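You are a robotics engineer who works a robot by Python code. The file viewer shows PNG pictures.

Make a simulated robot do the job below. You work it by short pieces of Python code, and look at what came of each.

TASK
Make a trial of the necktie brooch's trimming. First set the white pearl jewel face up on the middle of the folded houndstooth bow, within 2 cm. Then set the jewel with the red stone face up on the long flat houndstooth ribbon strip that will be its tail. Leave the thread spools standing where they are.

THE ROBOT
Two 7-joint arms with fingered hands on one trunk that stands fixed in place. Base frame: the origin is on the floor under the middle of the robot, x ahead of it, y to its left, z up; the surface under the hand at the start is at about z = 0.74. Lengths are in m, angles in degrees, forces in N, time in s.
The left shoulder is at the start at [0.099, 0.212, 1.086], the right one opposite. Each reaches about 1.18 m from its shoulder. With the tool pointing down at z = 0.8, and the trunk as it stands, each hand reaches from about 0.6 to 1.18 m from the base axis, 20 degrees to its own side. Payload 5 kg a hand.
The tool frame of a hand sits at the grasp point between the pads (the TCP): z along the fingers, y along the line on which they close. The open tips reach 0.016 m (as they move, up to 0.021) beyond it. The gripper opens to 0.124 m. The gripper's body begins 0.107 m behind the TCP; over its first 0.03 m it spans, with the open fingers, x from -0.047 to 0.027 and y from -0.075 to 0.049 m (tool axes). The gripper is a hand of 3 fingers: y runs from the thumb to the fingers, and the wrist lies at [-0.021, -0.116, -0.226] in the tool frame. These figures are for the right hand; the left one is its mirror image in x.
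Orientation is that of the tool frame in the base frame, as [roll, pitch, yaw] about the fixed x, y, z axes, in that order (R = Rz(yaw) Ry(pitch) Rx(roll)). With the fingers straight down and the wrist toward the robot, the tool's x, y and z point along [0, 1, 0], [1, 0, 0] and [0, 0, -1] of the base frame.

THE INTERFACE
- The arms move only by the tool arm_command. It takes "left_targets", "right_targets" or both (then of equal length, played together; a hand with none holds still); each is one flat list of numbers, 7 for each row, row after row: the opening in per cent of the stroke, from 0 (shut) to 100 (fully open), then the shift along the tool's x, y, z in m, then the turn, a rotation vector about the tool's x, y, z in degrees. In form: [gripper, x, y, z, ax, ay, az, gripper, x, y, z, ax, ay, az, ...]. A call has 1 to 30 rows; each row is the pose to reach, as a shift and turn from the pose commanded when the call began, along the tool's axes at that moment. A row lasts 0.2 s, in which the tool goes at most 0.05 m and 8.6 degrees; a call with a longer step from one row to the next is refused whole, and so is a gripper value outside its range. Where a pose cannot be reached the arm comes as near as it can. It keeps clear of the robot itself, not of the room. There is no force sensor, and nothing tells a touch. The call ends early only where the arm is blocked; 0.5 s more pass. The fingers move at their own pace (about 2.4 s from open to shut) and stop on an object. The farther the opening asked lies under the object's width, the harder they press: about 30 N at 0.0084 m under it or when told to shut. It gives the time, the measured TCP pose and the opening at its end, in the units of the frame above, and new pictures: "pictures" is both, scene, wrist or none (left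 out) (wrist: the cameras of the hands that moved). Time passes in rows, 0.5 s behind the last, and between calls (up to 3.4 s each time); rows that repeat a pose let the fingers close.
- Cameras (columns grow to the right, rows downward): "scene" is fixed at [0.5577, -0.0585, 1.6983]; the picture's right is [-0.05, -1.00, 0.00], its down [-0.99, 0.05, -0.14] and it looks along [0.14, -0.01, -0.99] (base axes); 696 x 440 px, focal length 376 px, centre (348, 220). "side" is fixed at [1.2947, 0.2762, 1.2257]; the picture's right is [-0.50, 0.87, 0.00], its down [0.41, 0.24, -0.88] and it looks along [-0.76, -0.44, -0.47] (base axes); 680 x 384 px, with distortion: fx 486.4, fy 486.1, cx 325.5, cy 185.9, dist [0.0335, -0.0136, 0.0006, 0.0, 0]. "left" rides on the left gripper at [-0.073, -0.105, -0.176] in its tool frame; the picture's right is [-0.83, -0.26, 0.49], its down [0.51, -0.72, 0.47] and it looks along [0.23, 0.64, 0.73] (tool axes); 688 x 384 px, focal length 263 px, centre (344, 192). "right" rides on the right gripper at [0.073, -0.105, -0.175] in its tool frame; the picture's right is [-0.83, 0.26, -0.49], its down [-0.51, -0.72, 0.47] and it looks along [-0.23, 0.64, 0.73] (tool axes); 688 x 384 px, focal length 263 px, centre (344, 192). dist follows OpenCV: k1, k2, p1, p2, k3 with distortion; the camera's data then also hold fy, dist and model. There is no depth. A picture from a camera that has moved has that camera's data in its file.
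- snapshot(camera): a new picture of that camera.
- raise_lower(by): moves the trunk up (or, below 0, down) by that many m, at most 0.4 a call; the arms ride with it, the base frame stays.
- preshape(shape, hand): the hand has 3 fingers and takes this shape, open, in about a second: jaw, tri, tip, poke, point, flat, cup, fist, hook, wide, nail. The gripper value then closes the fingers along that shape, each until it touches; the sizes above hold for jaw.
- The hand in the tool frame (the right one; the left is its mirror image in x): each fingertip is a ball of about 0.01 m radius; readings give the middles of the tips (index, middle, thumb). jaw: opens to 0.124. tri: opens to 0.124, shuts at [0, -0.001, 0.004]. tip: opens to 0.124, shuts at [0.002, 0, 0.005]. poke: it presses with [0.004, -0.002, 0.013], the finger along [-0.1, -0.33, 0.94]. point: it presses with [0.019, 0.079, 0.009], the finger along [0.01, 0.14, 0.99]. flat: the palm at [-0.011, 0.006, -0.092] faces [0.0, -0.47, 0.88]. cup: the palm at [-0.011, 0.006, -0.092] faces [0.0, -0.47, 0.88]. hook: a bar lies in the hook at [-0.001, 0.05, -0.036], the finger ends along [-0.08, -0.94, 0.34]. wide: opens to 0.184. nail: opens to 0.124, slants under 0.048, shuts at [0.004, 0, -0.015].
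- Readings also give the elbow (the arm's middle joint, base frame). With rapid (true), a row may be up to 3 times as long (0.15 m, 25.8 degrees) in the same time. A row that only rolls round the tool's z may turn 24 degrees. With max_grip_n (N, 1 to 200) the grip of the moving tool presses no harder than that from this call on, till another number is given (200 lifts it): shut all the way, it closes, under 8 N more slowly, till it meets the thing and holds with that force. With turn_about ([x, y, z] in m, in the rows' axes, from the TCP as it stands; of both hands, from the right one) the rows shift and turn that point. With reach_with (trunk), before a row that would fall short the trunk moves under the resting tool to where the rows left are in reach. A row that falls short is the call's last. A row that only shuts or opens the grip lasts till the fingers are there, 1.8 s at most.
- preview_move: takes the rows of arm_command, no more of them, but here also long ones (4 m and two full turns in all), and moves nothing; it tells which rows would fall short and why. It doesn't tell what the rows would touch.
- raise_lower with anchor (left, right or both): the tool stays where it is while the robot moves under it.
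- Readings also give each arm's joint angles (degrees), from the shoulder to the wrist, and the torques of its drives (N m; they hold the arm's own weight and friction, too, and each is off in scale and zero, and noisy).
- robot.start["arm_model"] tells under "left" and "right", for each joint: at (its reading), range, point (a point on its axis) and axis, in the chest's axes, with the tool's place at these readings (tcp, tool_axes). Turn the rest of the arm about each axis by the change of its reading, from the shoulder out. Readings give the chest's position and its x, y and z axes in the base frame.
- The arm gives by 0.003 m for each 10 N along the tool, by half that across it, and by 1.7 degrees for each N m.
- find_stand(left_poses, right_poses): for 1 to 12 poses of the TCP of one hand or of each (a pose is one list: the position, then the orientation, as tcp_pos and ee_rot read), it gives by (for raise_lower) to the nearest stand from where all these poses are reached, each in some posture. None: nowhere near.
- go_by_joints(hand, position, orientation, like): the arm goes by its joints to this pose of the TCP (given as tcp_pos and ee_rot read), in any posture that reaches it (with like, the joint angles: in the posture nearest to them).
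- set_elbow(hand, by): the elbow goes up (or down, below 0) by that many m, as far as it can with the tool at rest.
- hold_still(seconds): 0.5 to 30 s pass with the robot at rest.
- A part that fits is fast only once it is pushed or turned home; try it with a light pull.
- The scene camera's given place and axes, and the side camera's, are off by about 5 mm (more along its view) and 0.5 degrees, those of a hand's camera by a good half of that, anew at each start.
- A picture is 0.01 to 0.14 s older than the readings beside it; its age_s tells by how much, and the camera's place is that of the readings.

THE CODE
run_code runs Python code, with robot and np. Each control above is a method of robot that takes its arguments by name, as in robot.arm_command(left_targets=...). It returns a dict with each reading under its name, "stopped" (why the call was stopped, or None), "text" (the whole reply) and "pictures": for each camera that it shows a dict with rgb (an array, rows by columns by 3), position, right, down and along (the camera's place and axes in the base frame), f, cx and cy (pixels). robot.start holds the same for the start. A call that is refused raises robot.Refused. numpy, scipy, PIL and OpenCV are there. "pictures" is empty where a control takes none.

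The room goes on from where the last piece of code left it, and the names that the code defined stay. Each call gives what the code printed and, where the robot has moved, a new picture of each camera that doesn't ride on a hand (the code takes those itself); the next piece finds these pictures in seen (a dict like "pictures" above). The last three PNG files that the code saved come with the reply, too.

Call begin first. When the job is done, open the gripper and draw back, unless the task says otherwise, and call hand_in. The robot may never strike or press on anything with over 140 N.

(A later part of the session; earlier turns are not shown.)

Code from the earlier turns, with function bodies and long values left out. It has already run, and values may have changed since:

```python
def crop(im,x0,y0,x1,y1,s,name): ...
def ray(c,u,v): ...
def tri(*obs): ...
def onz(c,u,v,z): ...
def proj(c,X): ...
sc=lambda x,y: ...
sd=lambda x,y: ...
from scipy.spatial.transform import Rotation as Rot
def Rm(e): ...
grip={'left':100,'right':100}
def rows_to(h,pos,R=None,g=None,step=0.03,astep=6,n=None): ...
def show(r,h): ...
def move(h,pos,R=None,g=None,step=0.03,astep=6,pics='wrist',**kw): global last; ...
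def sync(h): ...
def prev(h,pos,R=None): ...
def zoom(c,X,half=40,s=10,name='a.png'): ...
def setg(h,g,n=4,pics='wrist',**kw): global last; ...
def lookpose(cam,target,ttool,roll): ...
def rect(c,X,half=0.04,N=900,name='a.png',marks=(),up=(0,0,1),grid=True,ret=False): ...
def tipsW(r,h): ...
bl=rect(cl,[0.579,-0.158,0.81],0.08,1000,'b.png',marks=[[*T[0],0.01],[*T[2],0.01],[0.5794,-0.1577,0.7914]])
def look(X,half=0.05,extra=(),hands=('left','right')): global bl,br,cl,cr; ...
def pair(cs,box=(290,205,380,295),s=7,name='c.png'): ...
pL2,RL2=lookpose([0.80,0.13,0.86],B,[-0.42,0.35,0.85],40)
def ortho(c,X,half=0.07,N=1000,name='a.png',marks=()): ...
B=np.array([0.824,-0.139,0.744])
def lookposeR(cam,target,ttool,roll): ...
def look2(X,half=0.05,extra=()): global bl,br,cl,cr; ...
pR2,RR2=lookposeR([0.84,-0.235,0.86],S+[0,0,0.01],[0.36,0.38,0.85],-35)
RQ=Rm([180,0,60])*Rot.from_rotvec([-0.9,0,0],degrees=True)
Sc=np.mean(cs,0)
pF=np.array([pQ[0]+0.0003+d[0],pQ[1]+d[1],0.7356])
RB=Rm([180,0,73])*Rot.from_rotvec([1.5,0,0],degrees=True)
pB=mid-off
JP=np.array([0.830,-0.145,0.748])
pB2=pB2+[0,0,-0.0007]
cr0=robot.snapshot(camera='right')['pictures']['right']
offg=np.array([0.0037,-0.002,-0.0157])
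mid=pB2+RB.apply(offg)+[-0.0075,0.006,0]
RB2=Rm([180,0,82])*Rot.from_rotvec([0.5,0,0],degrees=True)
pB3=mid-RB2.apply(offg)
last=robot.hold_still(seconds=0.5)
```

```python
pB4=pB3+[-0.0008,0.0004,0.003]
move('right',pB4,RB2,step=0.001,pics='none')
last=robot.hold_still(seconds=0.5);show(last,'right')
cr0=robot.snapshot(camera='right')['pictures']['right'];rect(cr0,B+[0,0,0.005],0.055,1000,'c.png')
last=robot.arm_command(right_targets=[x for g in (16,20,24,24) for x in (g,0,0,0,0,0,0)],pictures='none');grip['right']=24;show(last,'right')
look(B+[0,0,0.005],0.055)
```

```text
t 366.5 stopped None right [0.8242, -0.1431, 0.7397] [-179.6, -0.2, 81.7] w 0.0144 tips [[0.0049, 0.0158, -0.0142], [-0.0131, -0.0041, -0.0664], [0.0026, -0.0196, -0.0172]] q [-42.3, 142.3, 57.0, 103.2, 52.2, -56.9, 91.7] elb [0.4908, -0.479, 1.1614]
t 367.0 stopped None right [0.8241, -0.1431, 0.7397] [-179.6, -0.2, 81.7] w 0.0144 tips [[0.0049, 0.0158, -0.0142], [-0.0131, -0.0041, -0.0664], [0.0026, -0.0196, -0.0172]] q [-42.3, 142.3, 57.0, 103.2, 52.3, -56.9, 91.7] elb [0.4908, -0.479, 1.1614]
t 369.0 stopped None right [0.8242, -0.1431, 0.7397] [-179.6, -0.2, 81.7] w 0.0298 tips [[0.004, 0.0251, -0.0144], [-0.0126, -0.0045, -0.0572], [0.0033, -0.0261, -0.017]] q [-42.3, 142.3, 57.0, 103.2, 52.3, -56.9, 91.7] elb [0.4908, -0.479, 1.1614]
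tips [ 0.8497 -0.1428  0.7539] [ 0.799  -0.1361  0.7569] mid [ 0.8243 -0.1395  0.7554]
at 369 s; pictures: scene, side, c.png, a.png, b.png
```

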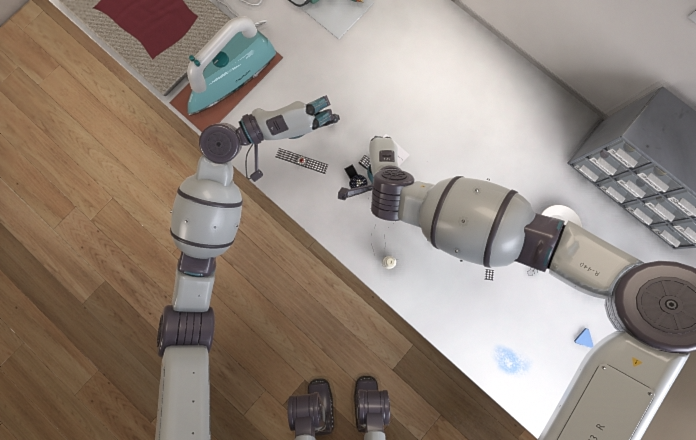

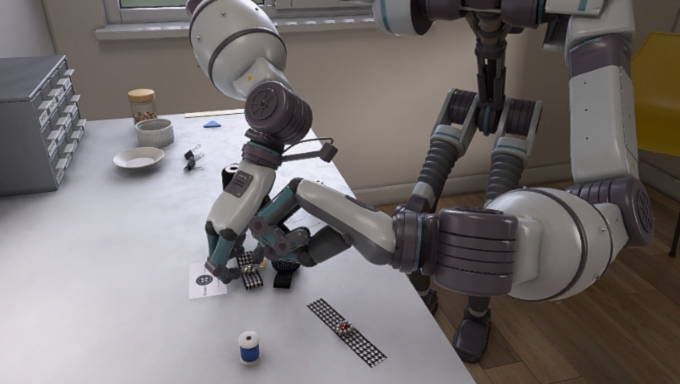

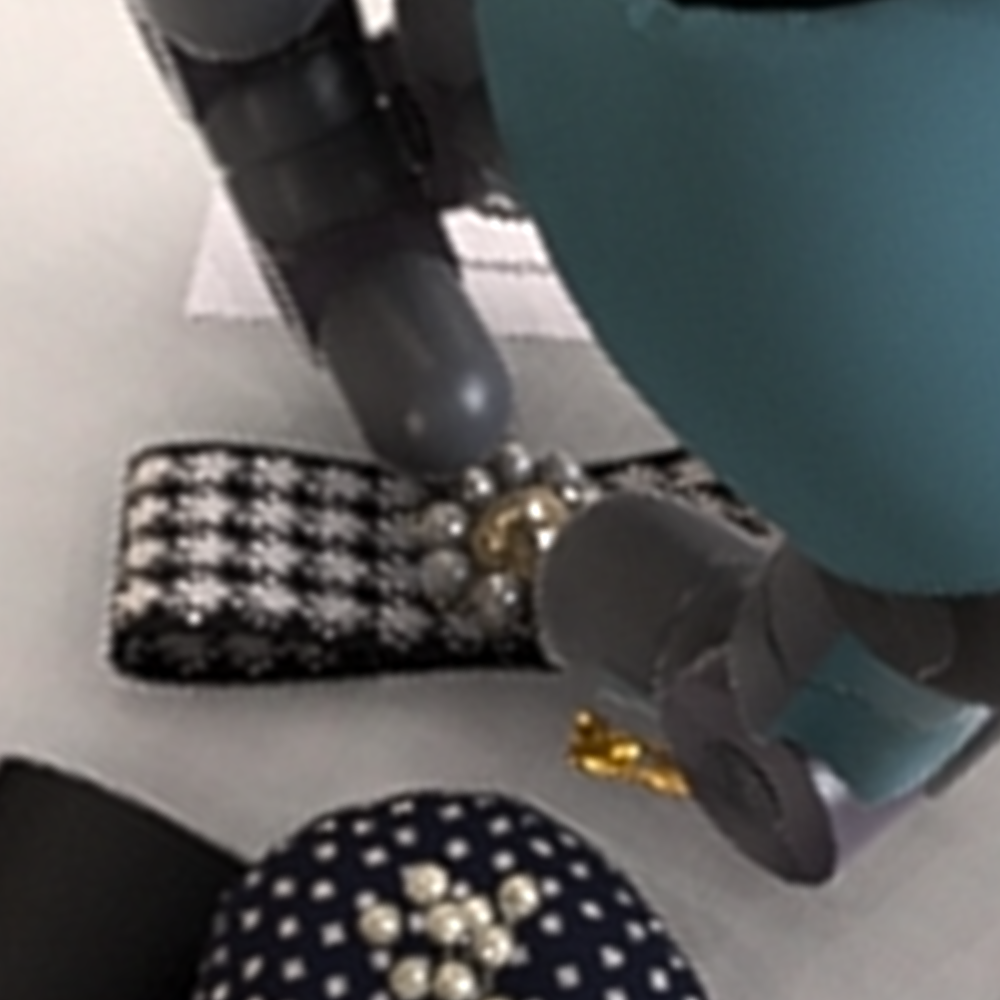

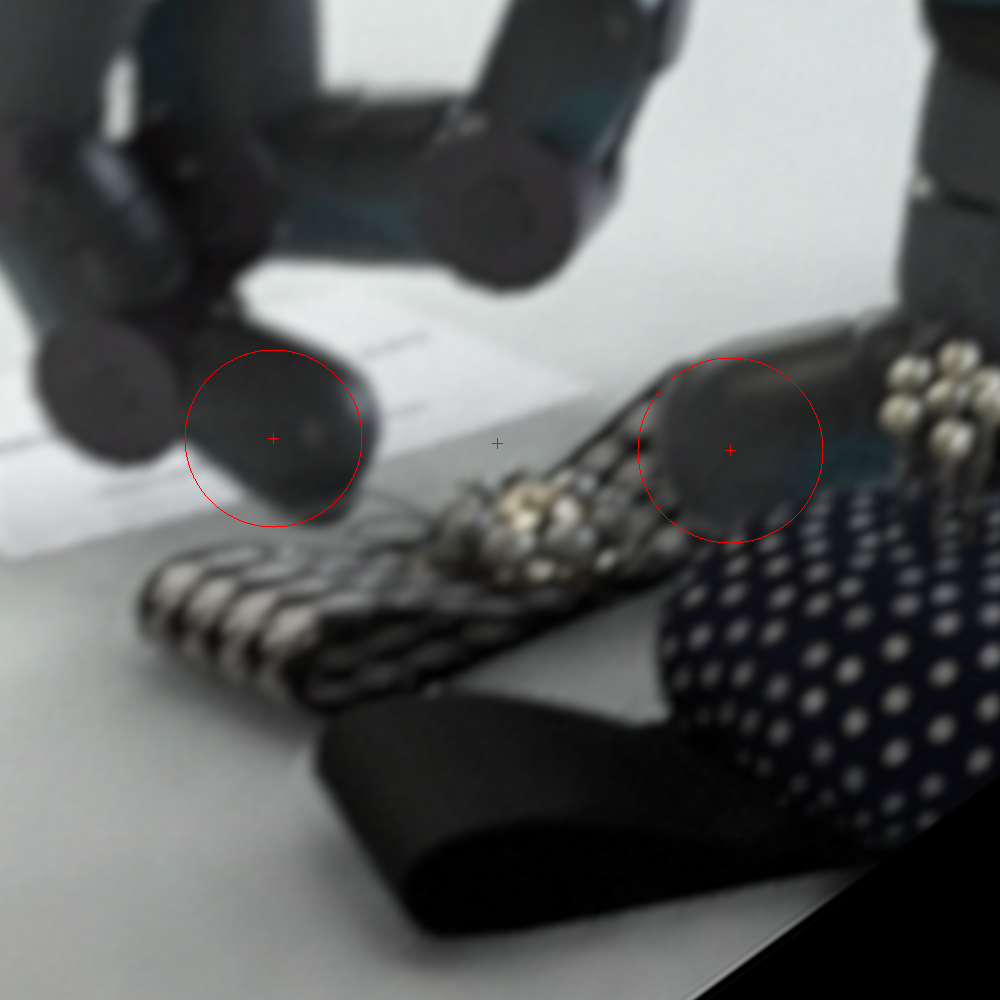

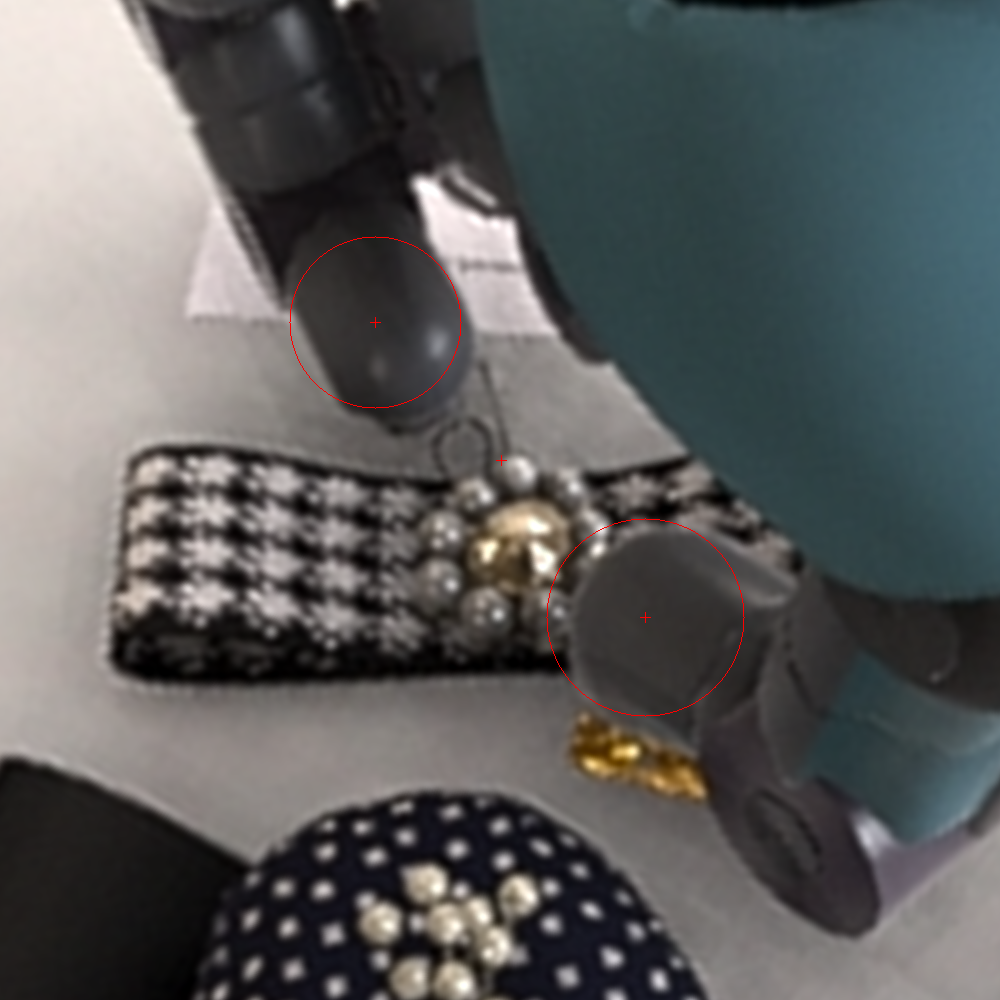

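```python
move('right',pB4+[0,0,0.03],RB2,step=0.005,pics='none')
move('right',[0.86,-0.18,0.82],[180,0,90],step=0.02,pics='none')
last=robot.hold_still(seconds=1)
w4=robot.snapshot(camera='right')['pictures']['right']
ortho(w4,[0.824,-0.139,0.747],0.06,name='a.png',marks=[[*B,0.02]])
move('left',[0.92,0.04,0.93],RL2,pics='none')
move('left',[0.87,0.08,0.90],[180,0,60],pics='none')
last=robot.preshape(shape='nail',hand='left')
for g in (33,26):setg('left',g,3,pics='none')
w5=robot.snapshot(camera='right')['pictures']['right']
ortho(w5,[0.824,-0.139,0.747],0.06,name='b.png',marks=[[*B,0.02]])
```

```text
t 370.8 stopped None right [0.8234, -0.1445, 0.7704] [-179.8, -0.2, 81.8] w 0.0299 tips [[0.004, 0.0251, -0.0144], [-0.0126, -0.0045, -0.0572], [0.0033, -0.0261, -0.017]] q [-39.8, 141.5, 58.0, 104.3, 55.0, -58.2, 89.6] elb [0.4806, -0.4869, 1.1808]
t 372.0 stopped None right [0.8596, -0.1801, 0.8201] [-179.9, 0.2, 90.0] w 0.0299 tips [[0.004, 0.0251, -0.0144], [-0.0126, -0.0045, -0.0572], [0.0033, -0.0261, -0.017]] q [-35.7, 138.7, 57.6, 99.4, 63.5, -50.7, 71.9] elb [0.4618, -0.5052, 1.2014]
t 374.2 stopped None left [0.9188, 0.0409, 0.9317] [126.1, -28.6, 21.4] w 0.0 tips [[-0.0076, -0.0064, -0.0689], [0.0137, -0.009, -0.0699], [-0.0274, 0.0203, -0.0228]] q [80.4, 22.9, -22.1, 81.8, 106.0, -54.7, -85.9] elb [0.4369, 0.386, 0.8052]
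t 377.2 stopped None left [0.8688, 0.0815, 0.9003] [-180.0, -0.1, 60.1] w 0.0 tips [[-0.0076, -0.0064, -0.0689], [0.0137, -0.009, -0.0699], [-0.0274, 0.0203, -0.0228]] q [98.2, 29.2, -44.9, 93.0, 54.0, -83.8, 15.2] elb [0.4887, 0.4223, 0.9217]
t 380.4 stopped None left [0.8688, 0.0815, 0.9004] [-179.9, -0.1, 59.9] w 0.0407 tips [[-0.0039, 0.0298, -0.014], [0.0126, -0.0034, -0.0557], [-0.0035, -0.0322, -0.0164]] q [98.2, 29.2, -45.0, 93.0, 54.0, -83.8, 15.1] elb [0.4898, 0.4241, 0.9237]
t 381.8 stopped None left [0.8688, 0.0814, 0.9004] [-179.9, -0.1, 59.9] w 0.0329 tips [[-0.0037, 0.0258, -0.0139], [0.0125, -0.0028, -0.0571], [-0.0037, -0.027, -0.0164]] q [98.2, 29.2, -45.0, 93.0, 54.0, -83.8, 15.1] elb [0.4898, 0.4241, 0.9237]
at 382 s; pictures: scene, side, a.png, b.png
```

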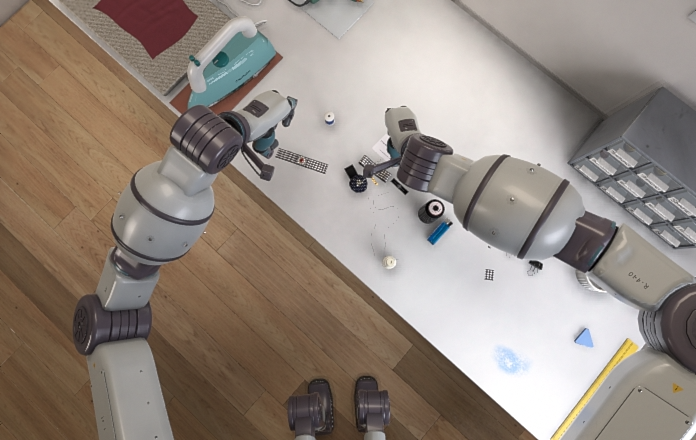

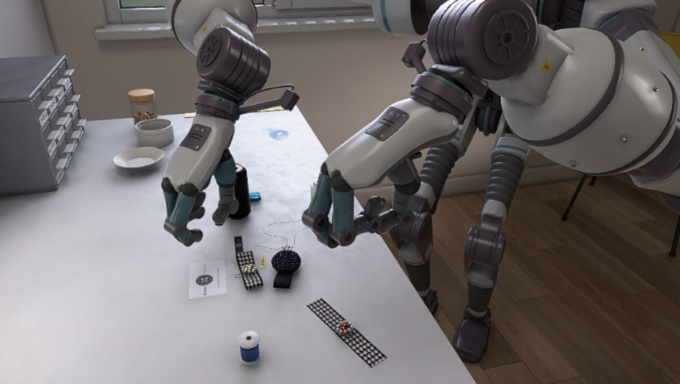

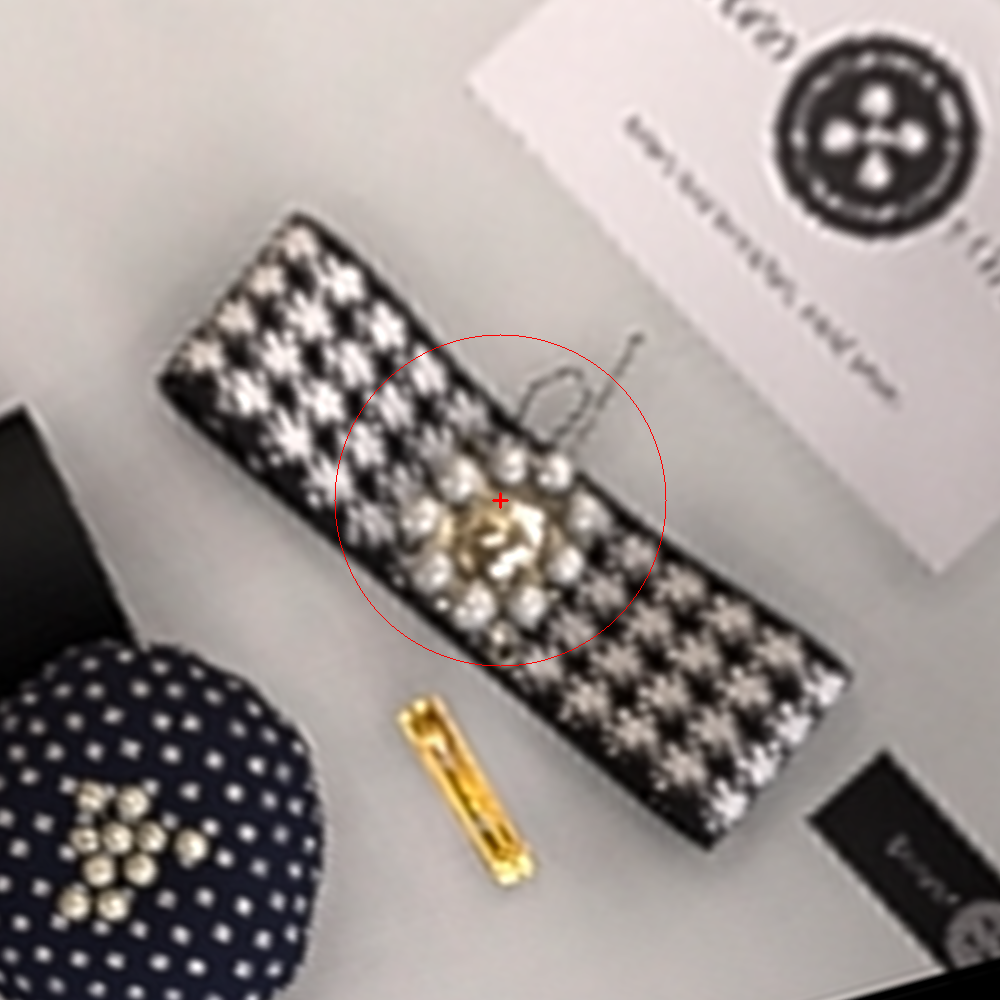

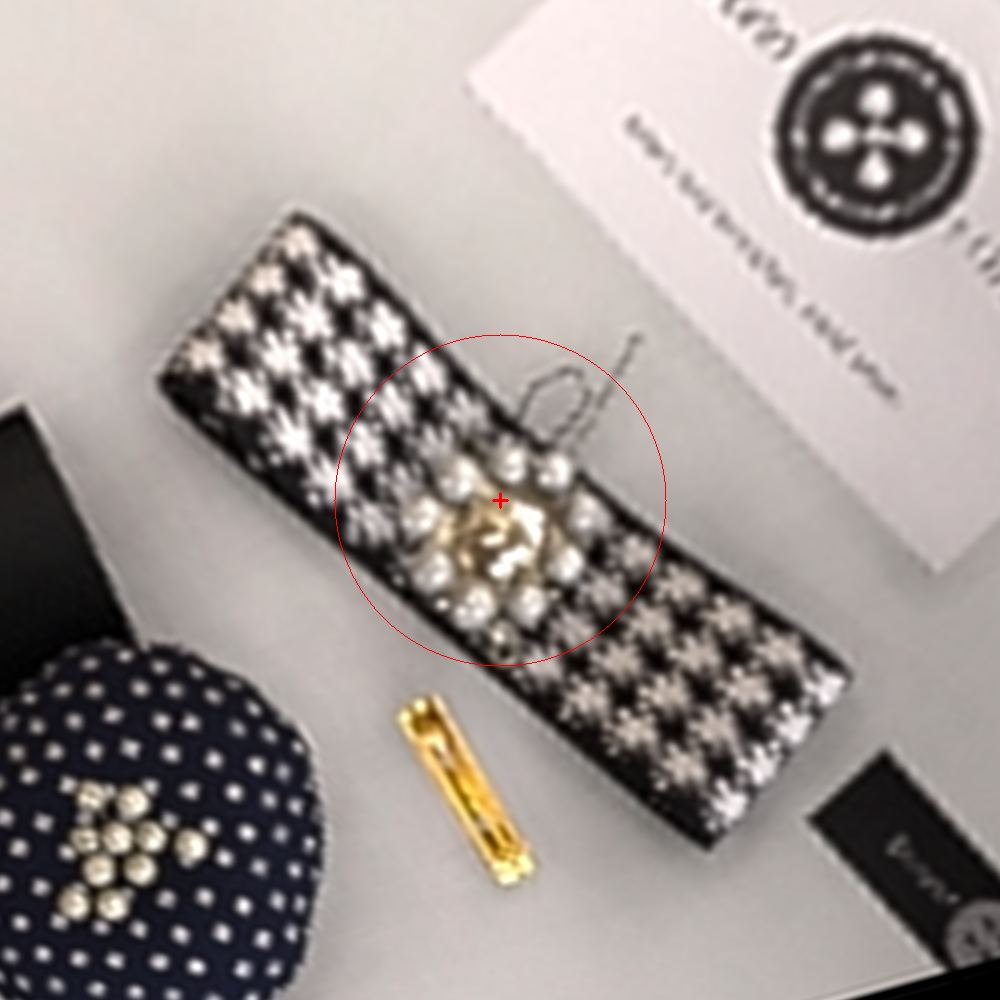

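```python
move('right',[0.87,-0.18,0.93],[180,0,100],step=0.025,pics='none')
last=robot.preshape(shape='fist',hand='right');grip['right']=100
prev('right',pR2+[0,-0.05,0.10],RR2)
move('right',pR2+[0,-0.05,0.10],RR2,pics='none')
move('right',pR2+[0,-0.01,0.01],RR2,step=0.015,pics='none')
pF2=pF+[0.0003,-0.0003,0]
move('left',pF2+[0,0,0.04],RQ,step=0.02,pics='none')
move('left',pF2+[0,0,0.005],RQ,step=0.005,pics='none')
last=robot.hold_still(seconds=0.5);show(last,'left')
look2(Sc+[0,0,0.007],0.04)
```

```text
t 383.3 stopped None right [0.8693, -0.1793, 0.9299] [179.7, 0.0, 99.7] w 0.0299 tips [[0.004, 0.0251, -0.0144], [-0.0126, -0.0045, -0.0572], [0.0033, -0.0261, -0.017]] q [-29.3, 136.9, 61.2, 96.9, 78.5, -50.1, 50.9] elb [0.4384, -0.5157, 1.2422]
right hand would fall short: row 12 (row 12: joint 1, 5 at its end (1 is at the shoulder); short by 0.009 m and 7.0 degrees; another posture of the arm reaches the last pose; with reach_with the robot looks for a place from which the rows are in reach)
right fingertips at the last pose, as now bent (base frame): [[0.932, -0.162, 1.002], [0.954, -0.166, 1.005], [0.934, -0.105, 0.991]]
PROBLEM time_s: 388.6
left_tcp_pos: [0.8685, 0.0816, 0.9008]
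left_ee_rot: [180.0, -0.1, 59.9]
left_width: 0.0329
left_shape: nail
left_fingertips: [[-0.0037, 0.0258, -0.0139], [0.0125, -0.0028, -0.0571], [-0.0037, -0.027, -0.0164]]
left_joint angles: [98.1, 29.3, -45.3, 92.9, 54.1, -83.4, 15.2]
left_joint torques: [47.41, 3.05, 16.0, 5.13, -0.7, 1.39, 0.0]
left_elbow: [0.4911, 0.4245, 0.9245]
right_tcp_pos: [0.9646, -0.1159, 0.9721]
right_ee_rot: [130.5, 22.2, 160.2]
right_width: 0.0
right_shape: fist
right_fingertips: [[0.0086, -0.0075, -0.0697], [-0.0129, -0.0092, -0.0692], [0.0269, 0.0209, -0.0224]]
right_joint angles: [-67.3, 137.7, 104.2, 69.4, 162.6, -43.3, -106.2]
right_joint torques: [47.98, -4.39, 17.29, -0.19, 1.05, 0.39, 0.26]
right_elbow: [0.4669, -0.5078, 1.0323]
right hand out of reach, approached as far as the arm can: row 16 (row 16: joint 1, 5 at its end (1 is at the shoulder); short by 0.007 m and 6.0 degrees)
right joints allow a turn about the tool's z of: [0.0, -40.0]
trunk travel left (down, up): [-0.288, 0.276]
chest position: [0.0789, -0.0001, 1.1119]
chest axes: [[0.815, 0.0, -0.5794], [-0.0001, 1.0, -0.0001], [0.5794, 0.0001, 0.815]]
PROBLEM time_s: 389.1
left_tcp_pos: [0.8691, 0.0813, 0.9]
left_ee_rot: [-179.9, -0.1, 59.9]
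left_width: 0.0329
left_shape: nail
left_fingertips: [[-0.0037, 0.0258, -0.0139], [0.0125, -0.0028, -0.0571], [-0.0037, -0.027, -0.0164]]
left_joint angles: [98.1, 29.3, -45.3, 92.9, 54.1, -83.4, 15.2]
left_joint torques: [47.95, 2.75, 15.95, 5.25, -0.51, 1.32, -0.13]
left_elbow: [0.4911, 0.4245, 0.9245]
right_tcp_pos: [0.9668, -0.1102, 0.9593]
right_ee_rot: [131.0, 22.3, 160.9]
right_width: 0.0
right_shape: fist
right_fingertips: [[0.0086, -0.0075, -0.0697], [-0.0129, -0.0092, -0.0692], [0.0269, 0.0209, -0.0224]]
right_joint angles: [-67.6, 138.5, 103.7, 68.6, 162.6, -43.6, -107.0]
right_joint torques: [48.89, -5.49, 17.57, 0.15, 1.25, 0.31, 0.21]
right_elbow: [0.4711, -0.5022, 1.0233]
right hand out of reach, approached as far as the arm can: row 2 (row 2: joint 1, 5 at its end (1 is at the shoulder); short by 0.016 m and 2.0 degrees)
right joints allow a turn about the tool's z of: [0.0, -40.0]
trunk travel left (down, up): [-0.288, 0.276]
chest position: [0.0804, -0.0003, 1.1122]
chest axes: [[0.8146, -0.0001, -0.5801], [0.0001, 1.0, -0.0001], [0.5801, 0.0001, 0.8146]]
t 391.0 stopped None left [0.861, 0.0535, 0.7773] [179.2, -0.2, 59.9] w 0.0329 tips [[-0.0037, 0.0258, -0.0139], [0.0125, -0.0028, -0.0571], [-0.0037, -0.027, -0.0164]] q [88.8, 28.3, -47.9, 93.2, 46.7, -74.5, 16.0] elb [0.4587, 0.4136, 0.8626]
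t 392.9 stopped None left [0.8619, 0.053, 0.7415] [179.2, -0.2, 59.9] w 0.0329 tips [[-0.0037, 0.0258, -0.0139], [0.0125, -0.0028, -0.0571], [-0.0037, -0.027, -0.0164]] q [87.2, 28.5, -49.2, 92.1, 45.6, -71.5, 15.7] elb [0.4509, 0.4146, 0.8481]
t 393.4 stopped None left [0.8617, 0.053, 0.7417] [179.2, -0.2, 59.9] w 0.0329 tips [[-0.0037, 0.0258, -0.0139], [0.0125, -0.0028, -0.0571], [-0.0037, -0.027, -0.0164]] q [87.2, 28.5, -49.2, 92.1, 45.6, -71.5, 15.8] elb [0.4509, 0.4146, 0.8481]
tips [0.882  0.0369 0.7559] [0.8363 0.0634 0.7577] mid [0.8591 0.0502 0.7568]
at 393 s; pictures: scene, side, a.png, b.png
```

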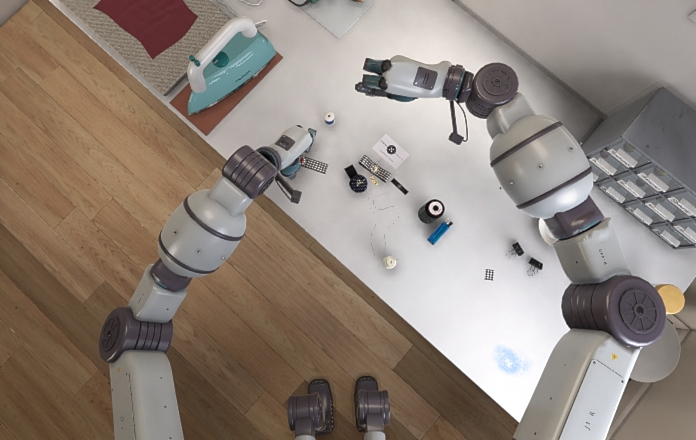

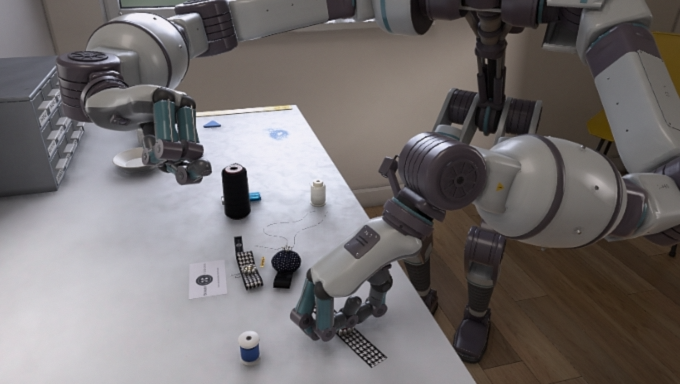

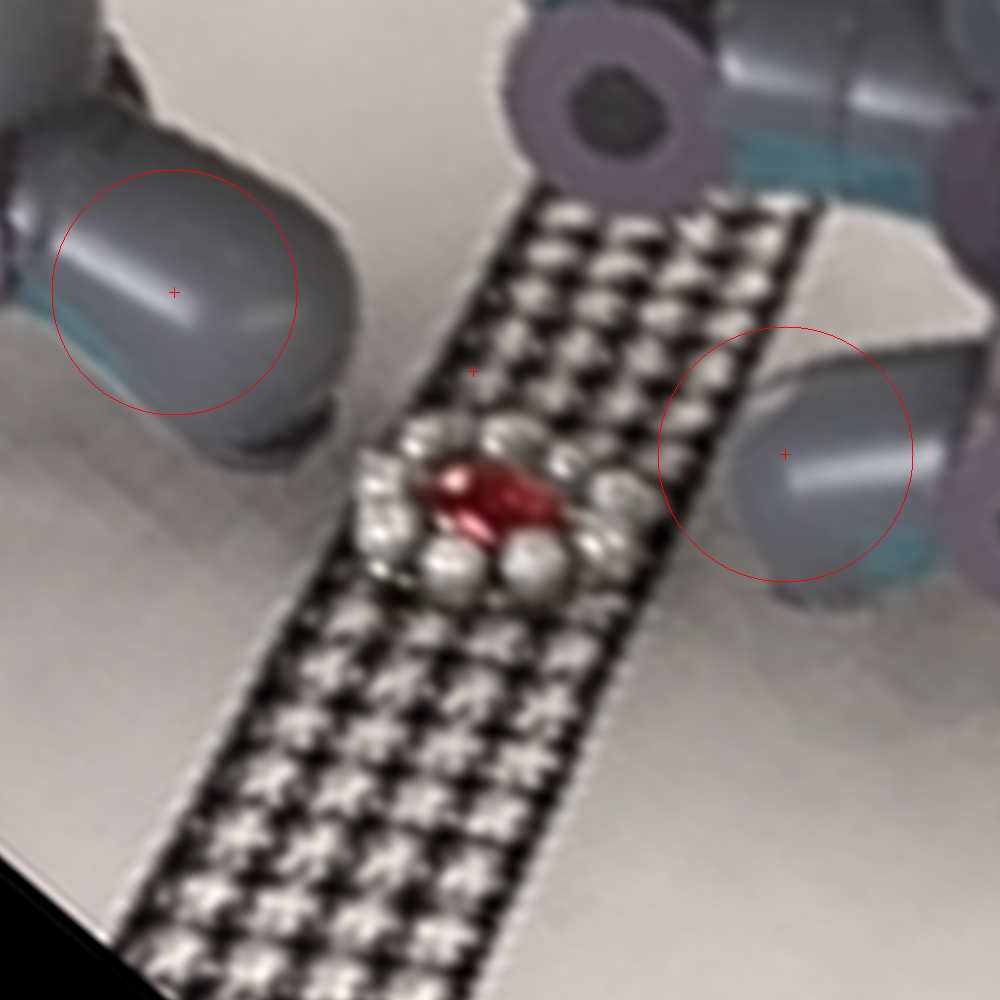

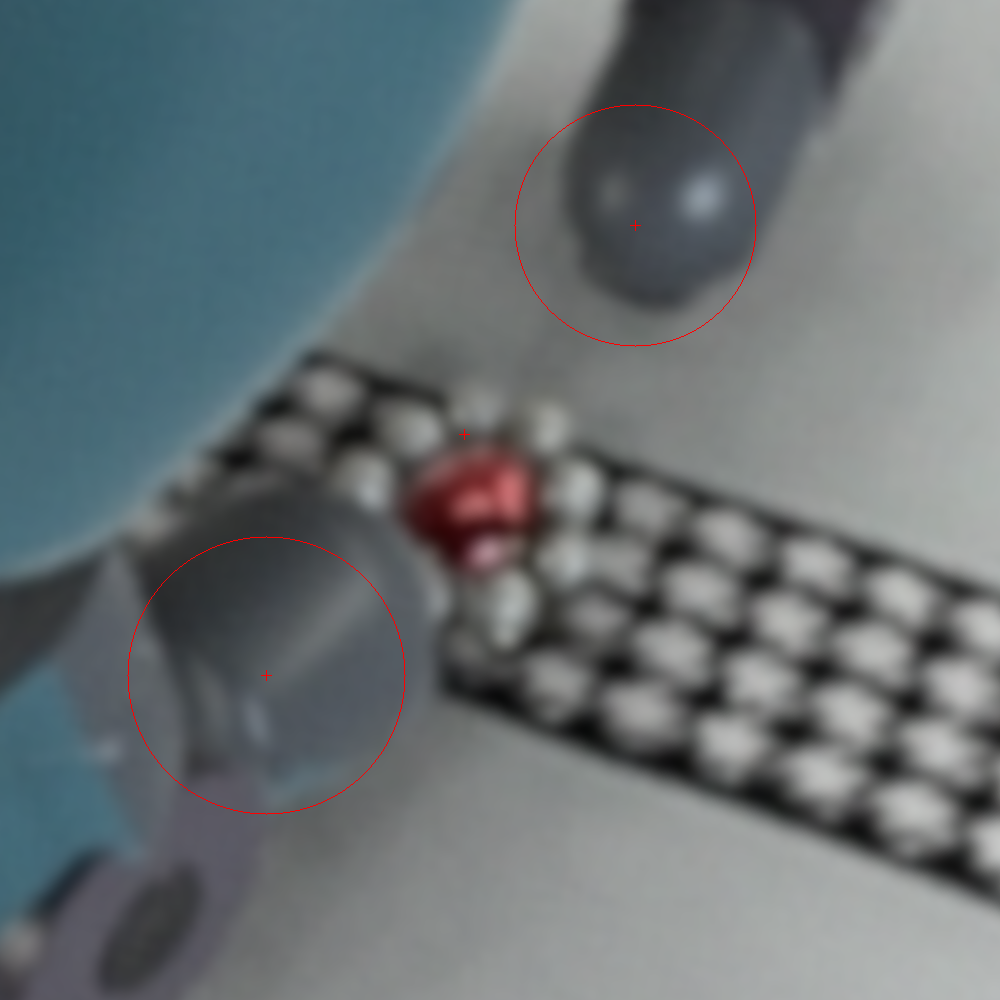

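```python
th=tri(br(237,312),bl(303,612));ix=tri(br(838,480),bl(665,190));j=tri(br(500,502),bl(472,505))
print(th,ix,j,'mid-j',(th[0]+ix[0])/2-j[0])
```

```text
(array([0.8415, 0.0611, 0.7573]), [0.0005, 0.0005]) (array([0.886 , 0.0344, 0.7554]), [0.0004, 0.0004]) (array([0.8613, 0.0497, 0.7446]), [0.0002, 0.0002]) mid-j [ 0.00245 -0.00195  0.01175]
at 393 s; pictures: none, as the robot has not moved
```

```python
RQ=Rm([180,0,60])*Rot.from_rotvec([-1.6,0,0],degrees=True)
pF3=pF2+[-0.0012,0.0011,0.0002]
move('left',pF3+[0,0,0.005],RQ,step=0.002,pics='none')
move('left',pF3,RQ,step=0.0012,pics='none')
setg('left',20,4,pics='none')
cr0=robot.snapshot(camera='right')['pictures']['right'];rect(cr0,Sc+[0,0,0.007],0.04,1000,'c.png')
setg('left',0,8,pics='none',max_grip_n=4)
last=robot.hold_still(seconds=0.5);show(last,'left')
look2(Sc+[0,0,0.007],0.04)
```

```text
t 393.9 stopped None left [0.8599, 0.0537, 0.7422] [178.5, 0.1, 59.9] w 0.0329 tips [[-0.0037, 0.0258, -0.0139], [0.0125, -0.0028, -0.0571], [-0.0037, -0.027, -0.0164]] q [86.7, 28.8, -48.9, 92.6, 45.5, -70.8, 15.8] elb [0.4501, 0.4193, 0.846]
t 395.3 stopped None left [0.8612, 0.0552, 0.7365] [178.5, 0.1, 59.8] w 0.0329 tips [[-0.0037, 0.0258, -0.0139], [0.0125, -0.0028, -0.0571], [-0.0037, -0.027, -0.0164]] q [86.3, 28.8, -48.9, 92.5, 45.3, -70.4, 15.8] elb [0.4466, 0.4154, 0.8448]
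t 396.9 stopped None left [0.8612, 0.055, 0.7367] [178.5, 0.1, 59.8] w 0.0251 tips [[-0.0056, 0.0213, -0.0151], [0.0125, -0.0028, -0.0571], [-0.0035, -0.0243, -0.0171]] q [86.3, 28.8, -48.9, 92.5, 45.3, -70.4, 15.8] elb [0.4466, 0.4154, 0.8448]
t 399.1 stopped None left [0.8608, 0.0544, 0.7363] [178.5, 0.1, 59.8] w 0.0165 tips [[-0.0045, 0.0171, -0.0147], [0.0128, -0.0042, -0.066], [-0.0032, -0.0208, -0.017]] q [86.3, 28.8, -48.9, 92.6, 45.3, -70.4, 15.8] elb [0.4466, 0.4154, 0.8448]
t 399.6 stopped None left [0.8608, 0.0544, 0.7363] [178.5, 0.1, 59.8] w 0.0165 tips [[-0.0045, 0.0171, -0.0147], [0.0128, -0.0042, -0.066], [-0.0032, -0.0208, -0.017]] q [86.3, 28.8, -48.9, 92.6, 45.3, -70.4, 15.8] elb [0.4466, 0.4154, 0.8448]
tips [0.873  0.0421 0.7515] [0.8408 0.0623 0.7528] mid [0.8569 0.0522 0.7521]
at 400 s; pictures: scene, side, c.png, a.png, b.png
```

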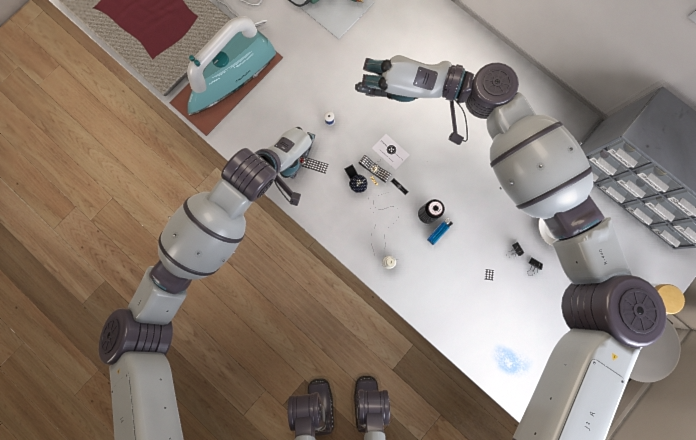

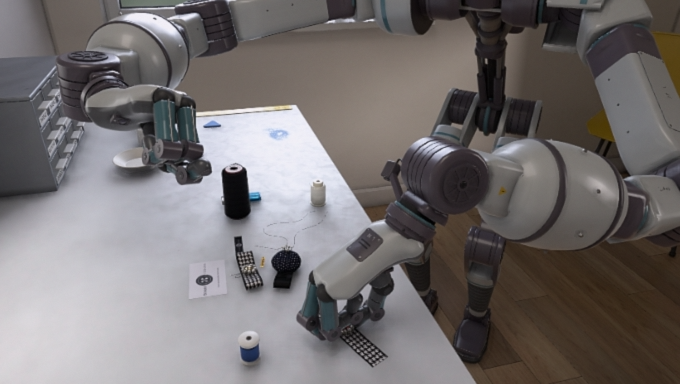

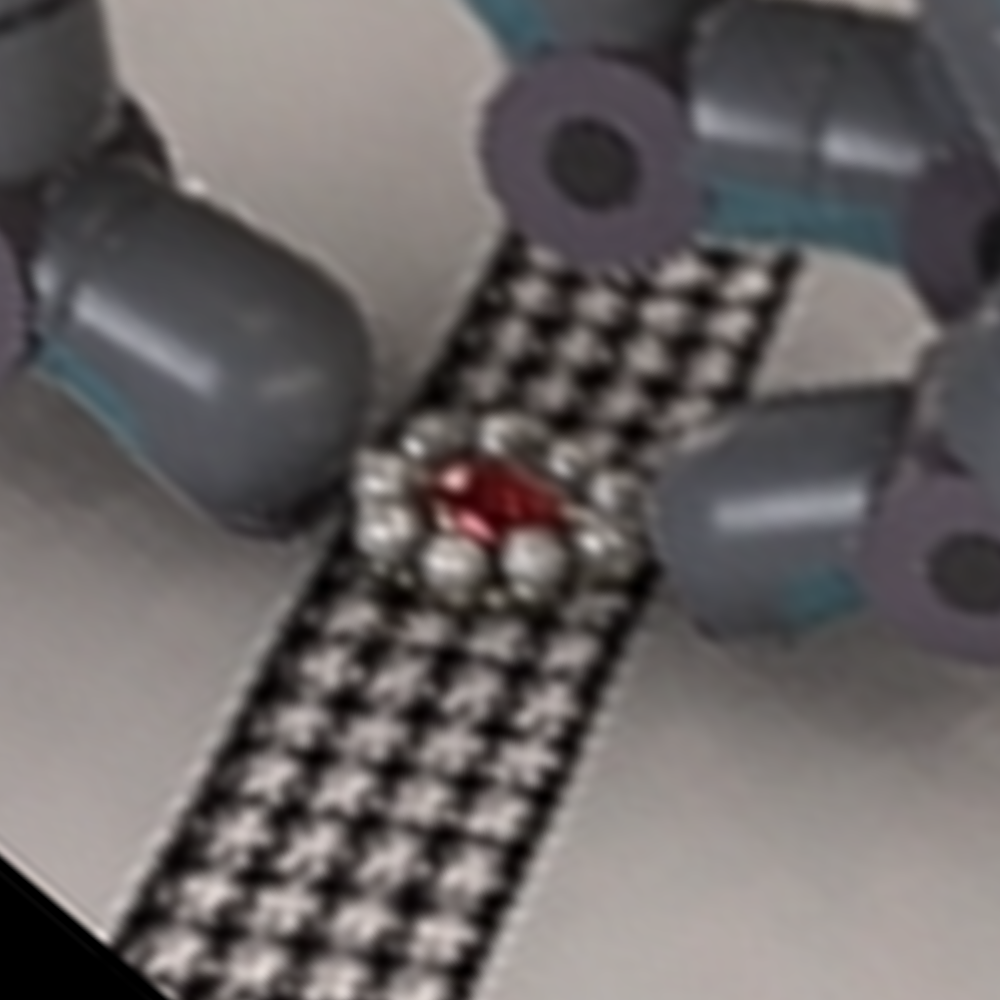

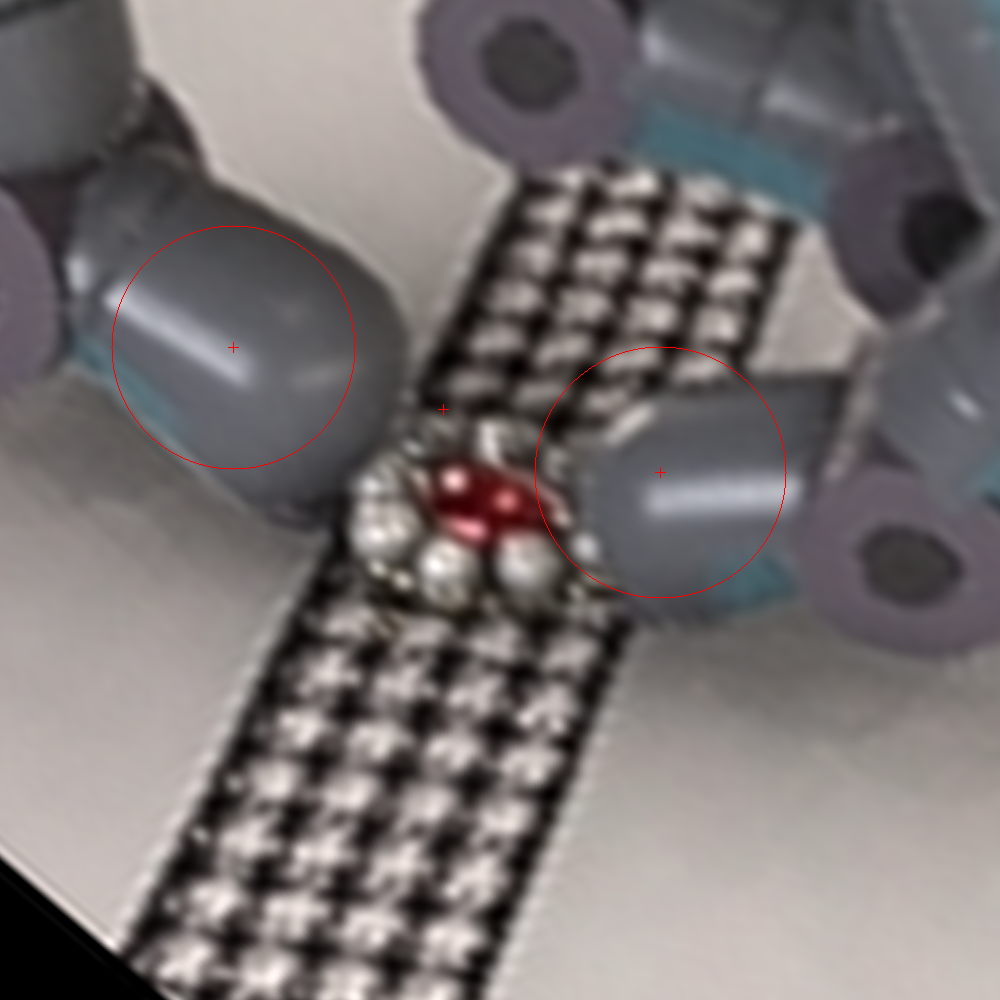

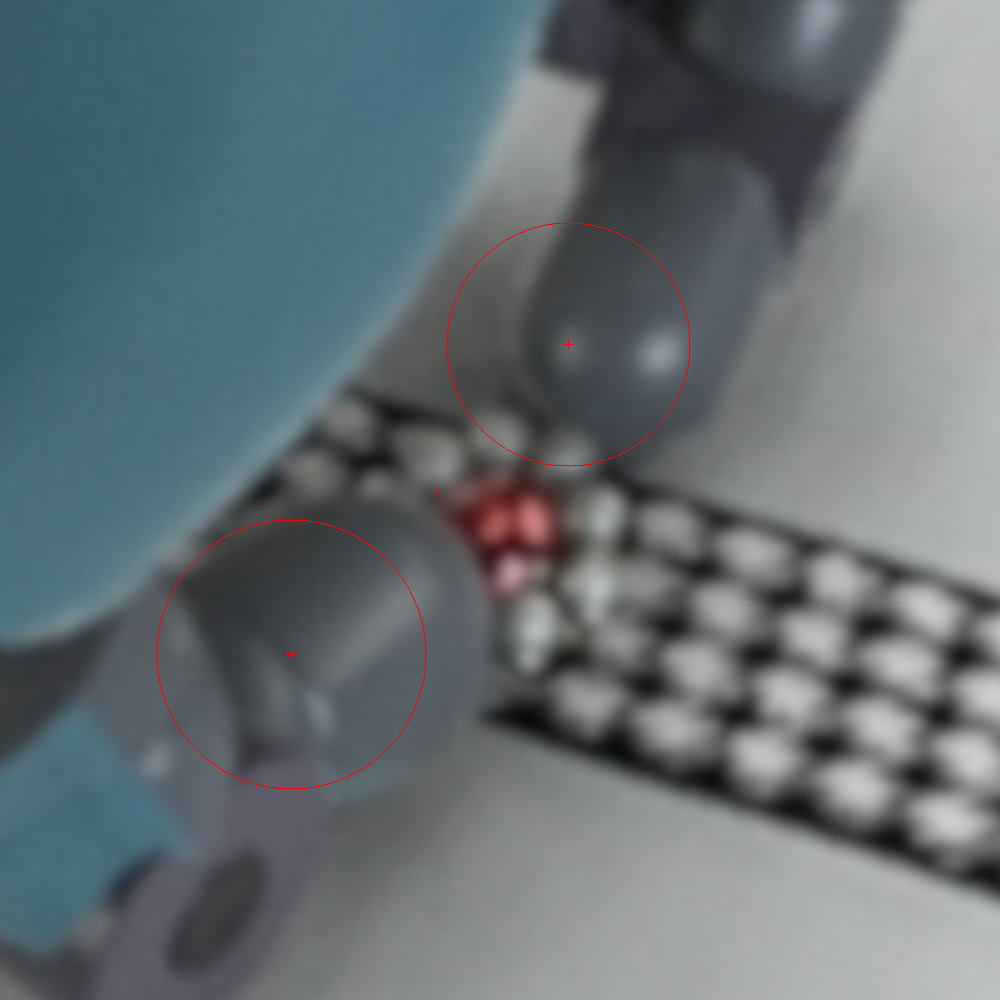

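```python
offl=np.array([-0.0038,-0.0018,-0.0158])
midl=pF3+RQ.apply(offl)
RQ2=Rm([180,0,45])*Rot.from_rotvec([-1.6,0,0],degrees=True)
pF4=midl-RQ2.apply(offl);prev('left',pF4,RQ2)
move('left',pF4,RQ2,step=0.002,astep=1.2,pics='none')
last=robot.hold_still(seconds=0.5);show(last,'left')
look2(Sc+[0,0,0.007],0.085)
```

```text
every row is in reach
left fingertips at the last pose, as now bent (base frame): [[0.869, 0.038, 0.752], [0.866, 0.066, 0.803], [0.843, 0.066, 0.753]]
t 402.7 stopped None left [0.8606, 0.0541, 0.7381] [178.4, 0.1, 44.9] w 0.0157 tips [[-0.0045, 0.0171, -0.0147], [0.0128, -0.0042, -0.066], [-0.0032, -0.0208, -0.017]] q [87.9, 29.1, -49.0, 88.4, 57.5, -67.8, -2.8] elb [0.4538, 0.4236, 0.8556]
t 403.2 stopped None left [0.8605, 0.0542, 0.7382] [178.4, 0.1, 44.9] w 0.0157 tips [[-0.0045, 0.0171, -0.0147], [0.0128, -0.0042, -0.066], [-0.0032, -0.0208, -0.017]] q [87.9, 29.1, -49.0, 88.4, 57.5, -67.8, -2.8] elb [0.4538, 0.4236, 0.8556]
tips [0.8691 0.0392 0.7534] [0.8432 0.067  0.7546] mid [0.8562 0.0531 0.754 ]
at 403 s; pictures: scene, side, a.png, b.png
```

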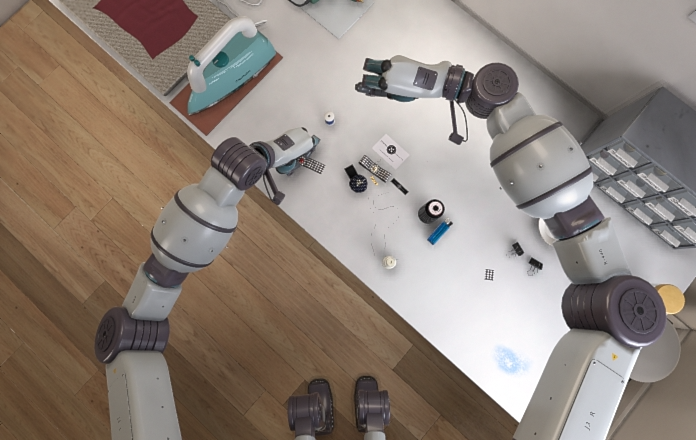

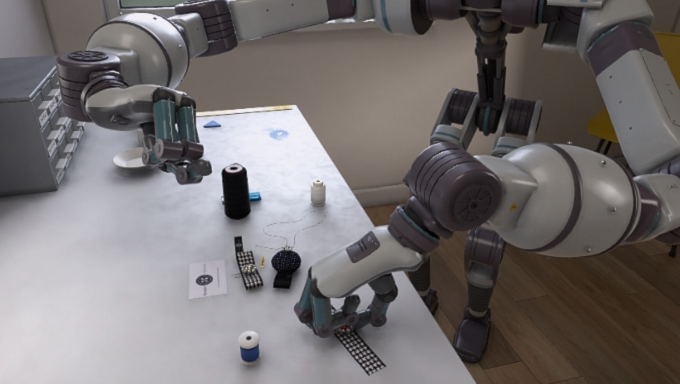

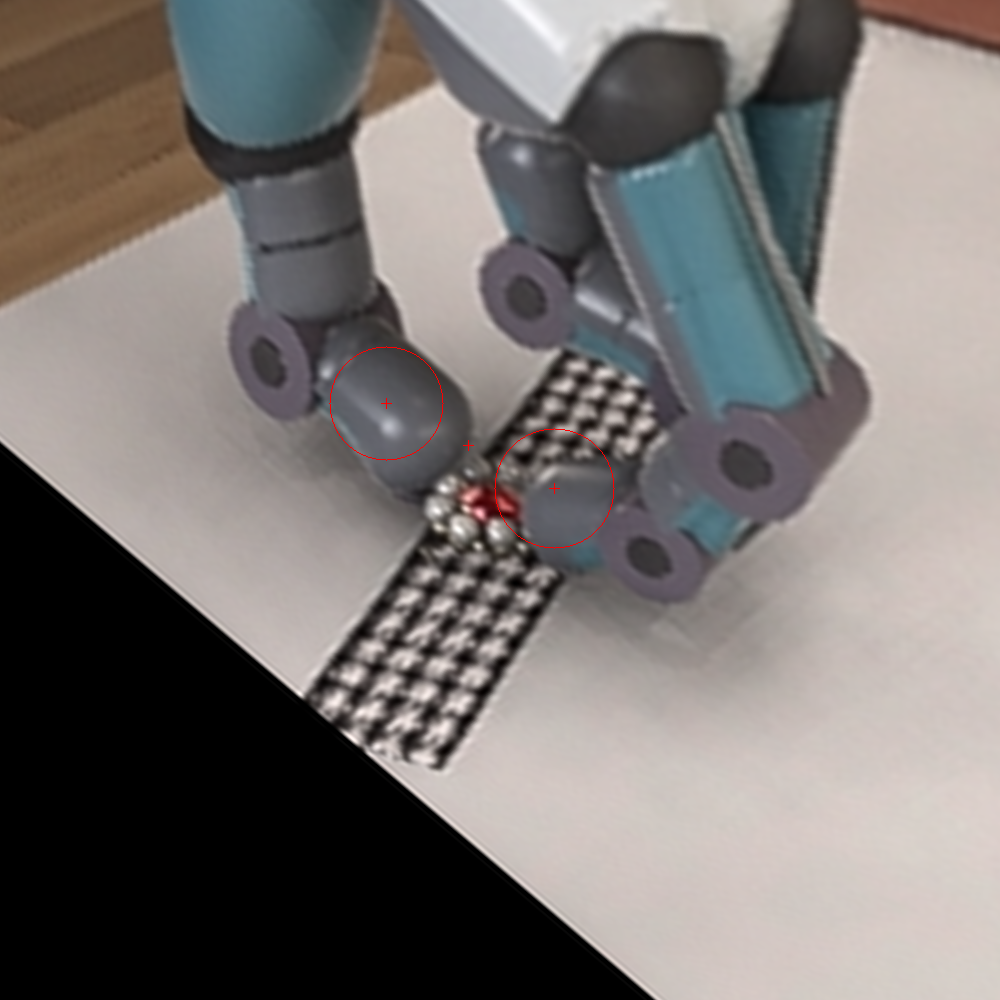

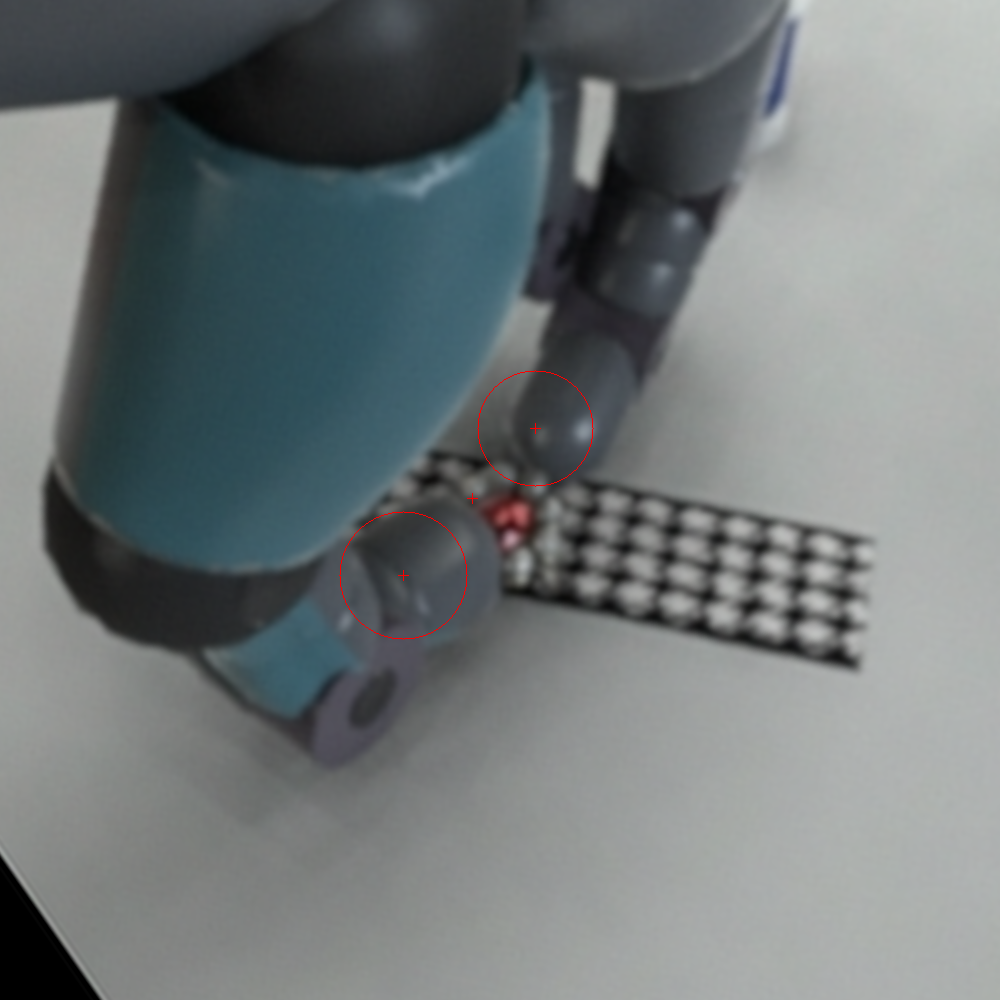

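```python
move('left',pF4+[0,0,0.006],RQ2,step=0.001,pics='none')
move('left',pF4+[0,0,0.036],RQ2,step=0.005,pics='none')
last=robot.hold_still(seconds=2);show(last,'left')
look2(Sc+[0,0,0.015],0.085)
ortho(cr,[0.857,0.055,0.7392],0.09,name='c.png',marks=[[0.8038,0.0198,0],[0.8234,0.0018,0],[0.9156,0.1063,0],[0.8961,0.1237,0]])
```

```text
t 404.9 stopped None left [0.8595, 0.053, 0.743] [178.4, 0.1, 44.9] w 0.0157 tips [[-0.0054, 0.0168, -0.0141], [0.0126, -0.0039, -0.0652], [-0.0014, -0.0208, -0.0169]] q [88.2, 29.2, -48.8, 88.8, 57.7, -68.3, -2.6] elb [0.4531, 0.4203, 0.8558]
t 406.6 stopped None left [0.8609, 0.0515, 0.7734] [178.4, 0.1, 44.9] w 0.0157 tips [[-0.0054, 0.0168, -0.0141], [0.0126, -0.0039, -0.0652], [-0.0014, -0.0208, -0.0169]] q [89.9, 29.3, -48.1, 89.8, 58.5, -70.7, -1.7] elb [0.459, 0.4244, 0.8681]
t 408.6 stopped None left [0.8609, 0.0517, 0.7732] [178.4, 0.1, 44.9] w 0.0166 tips [[-0.0049, 0.0176, -0.0149], [0.0131, -0.0041, -0.0637], [-0.0032, -0.0198, -0.017]] q [89.9, 29.3, -48.1, 89.8, 58.5, -70.7, -1.7] elb [0.459, 0.4244, 0.8681]
tips [0.8696 0.0361 0.7886] [0.8443 0.0638 0.7896] mid [0.857  0.05   0.7891]
at 409 s; pictures: scene, side, a.png, b.png, c.png
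```

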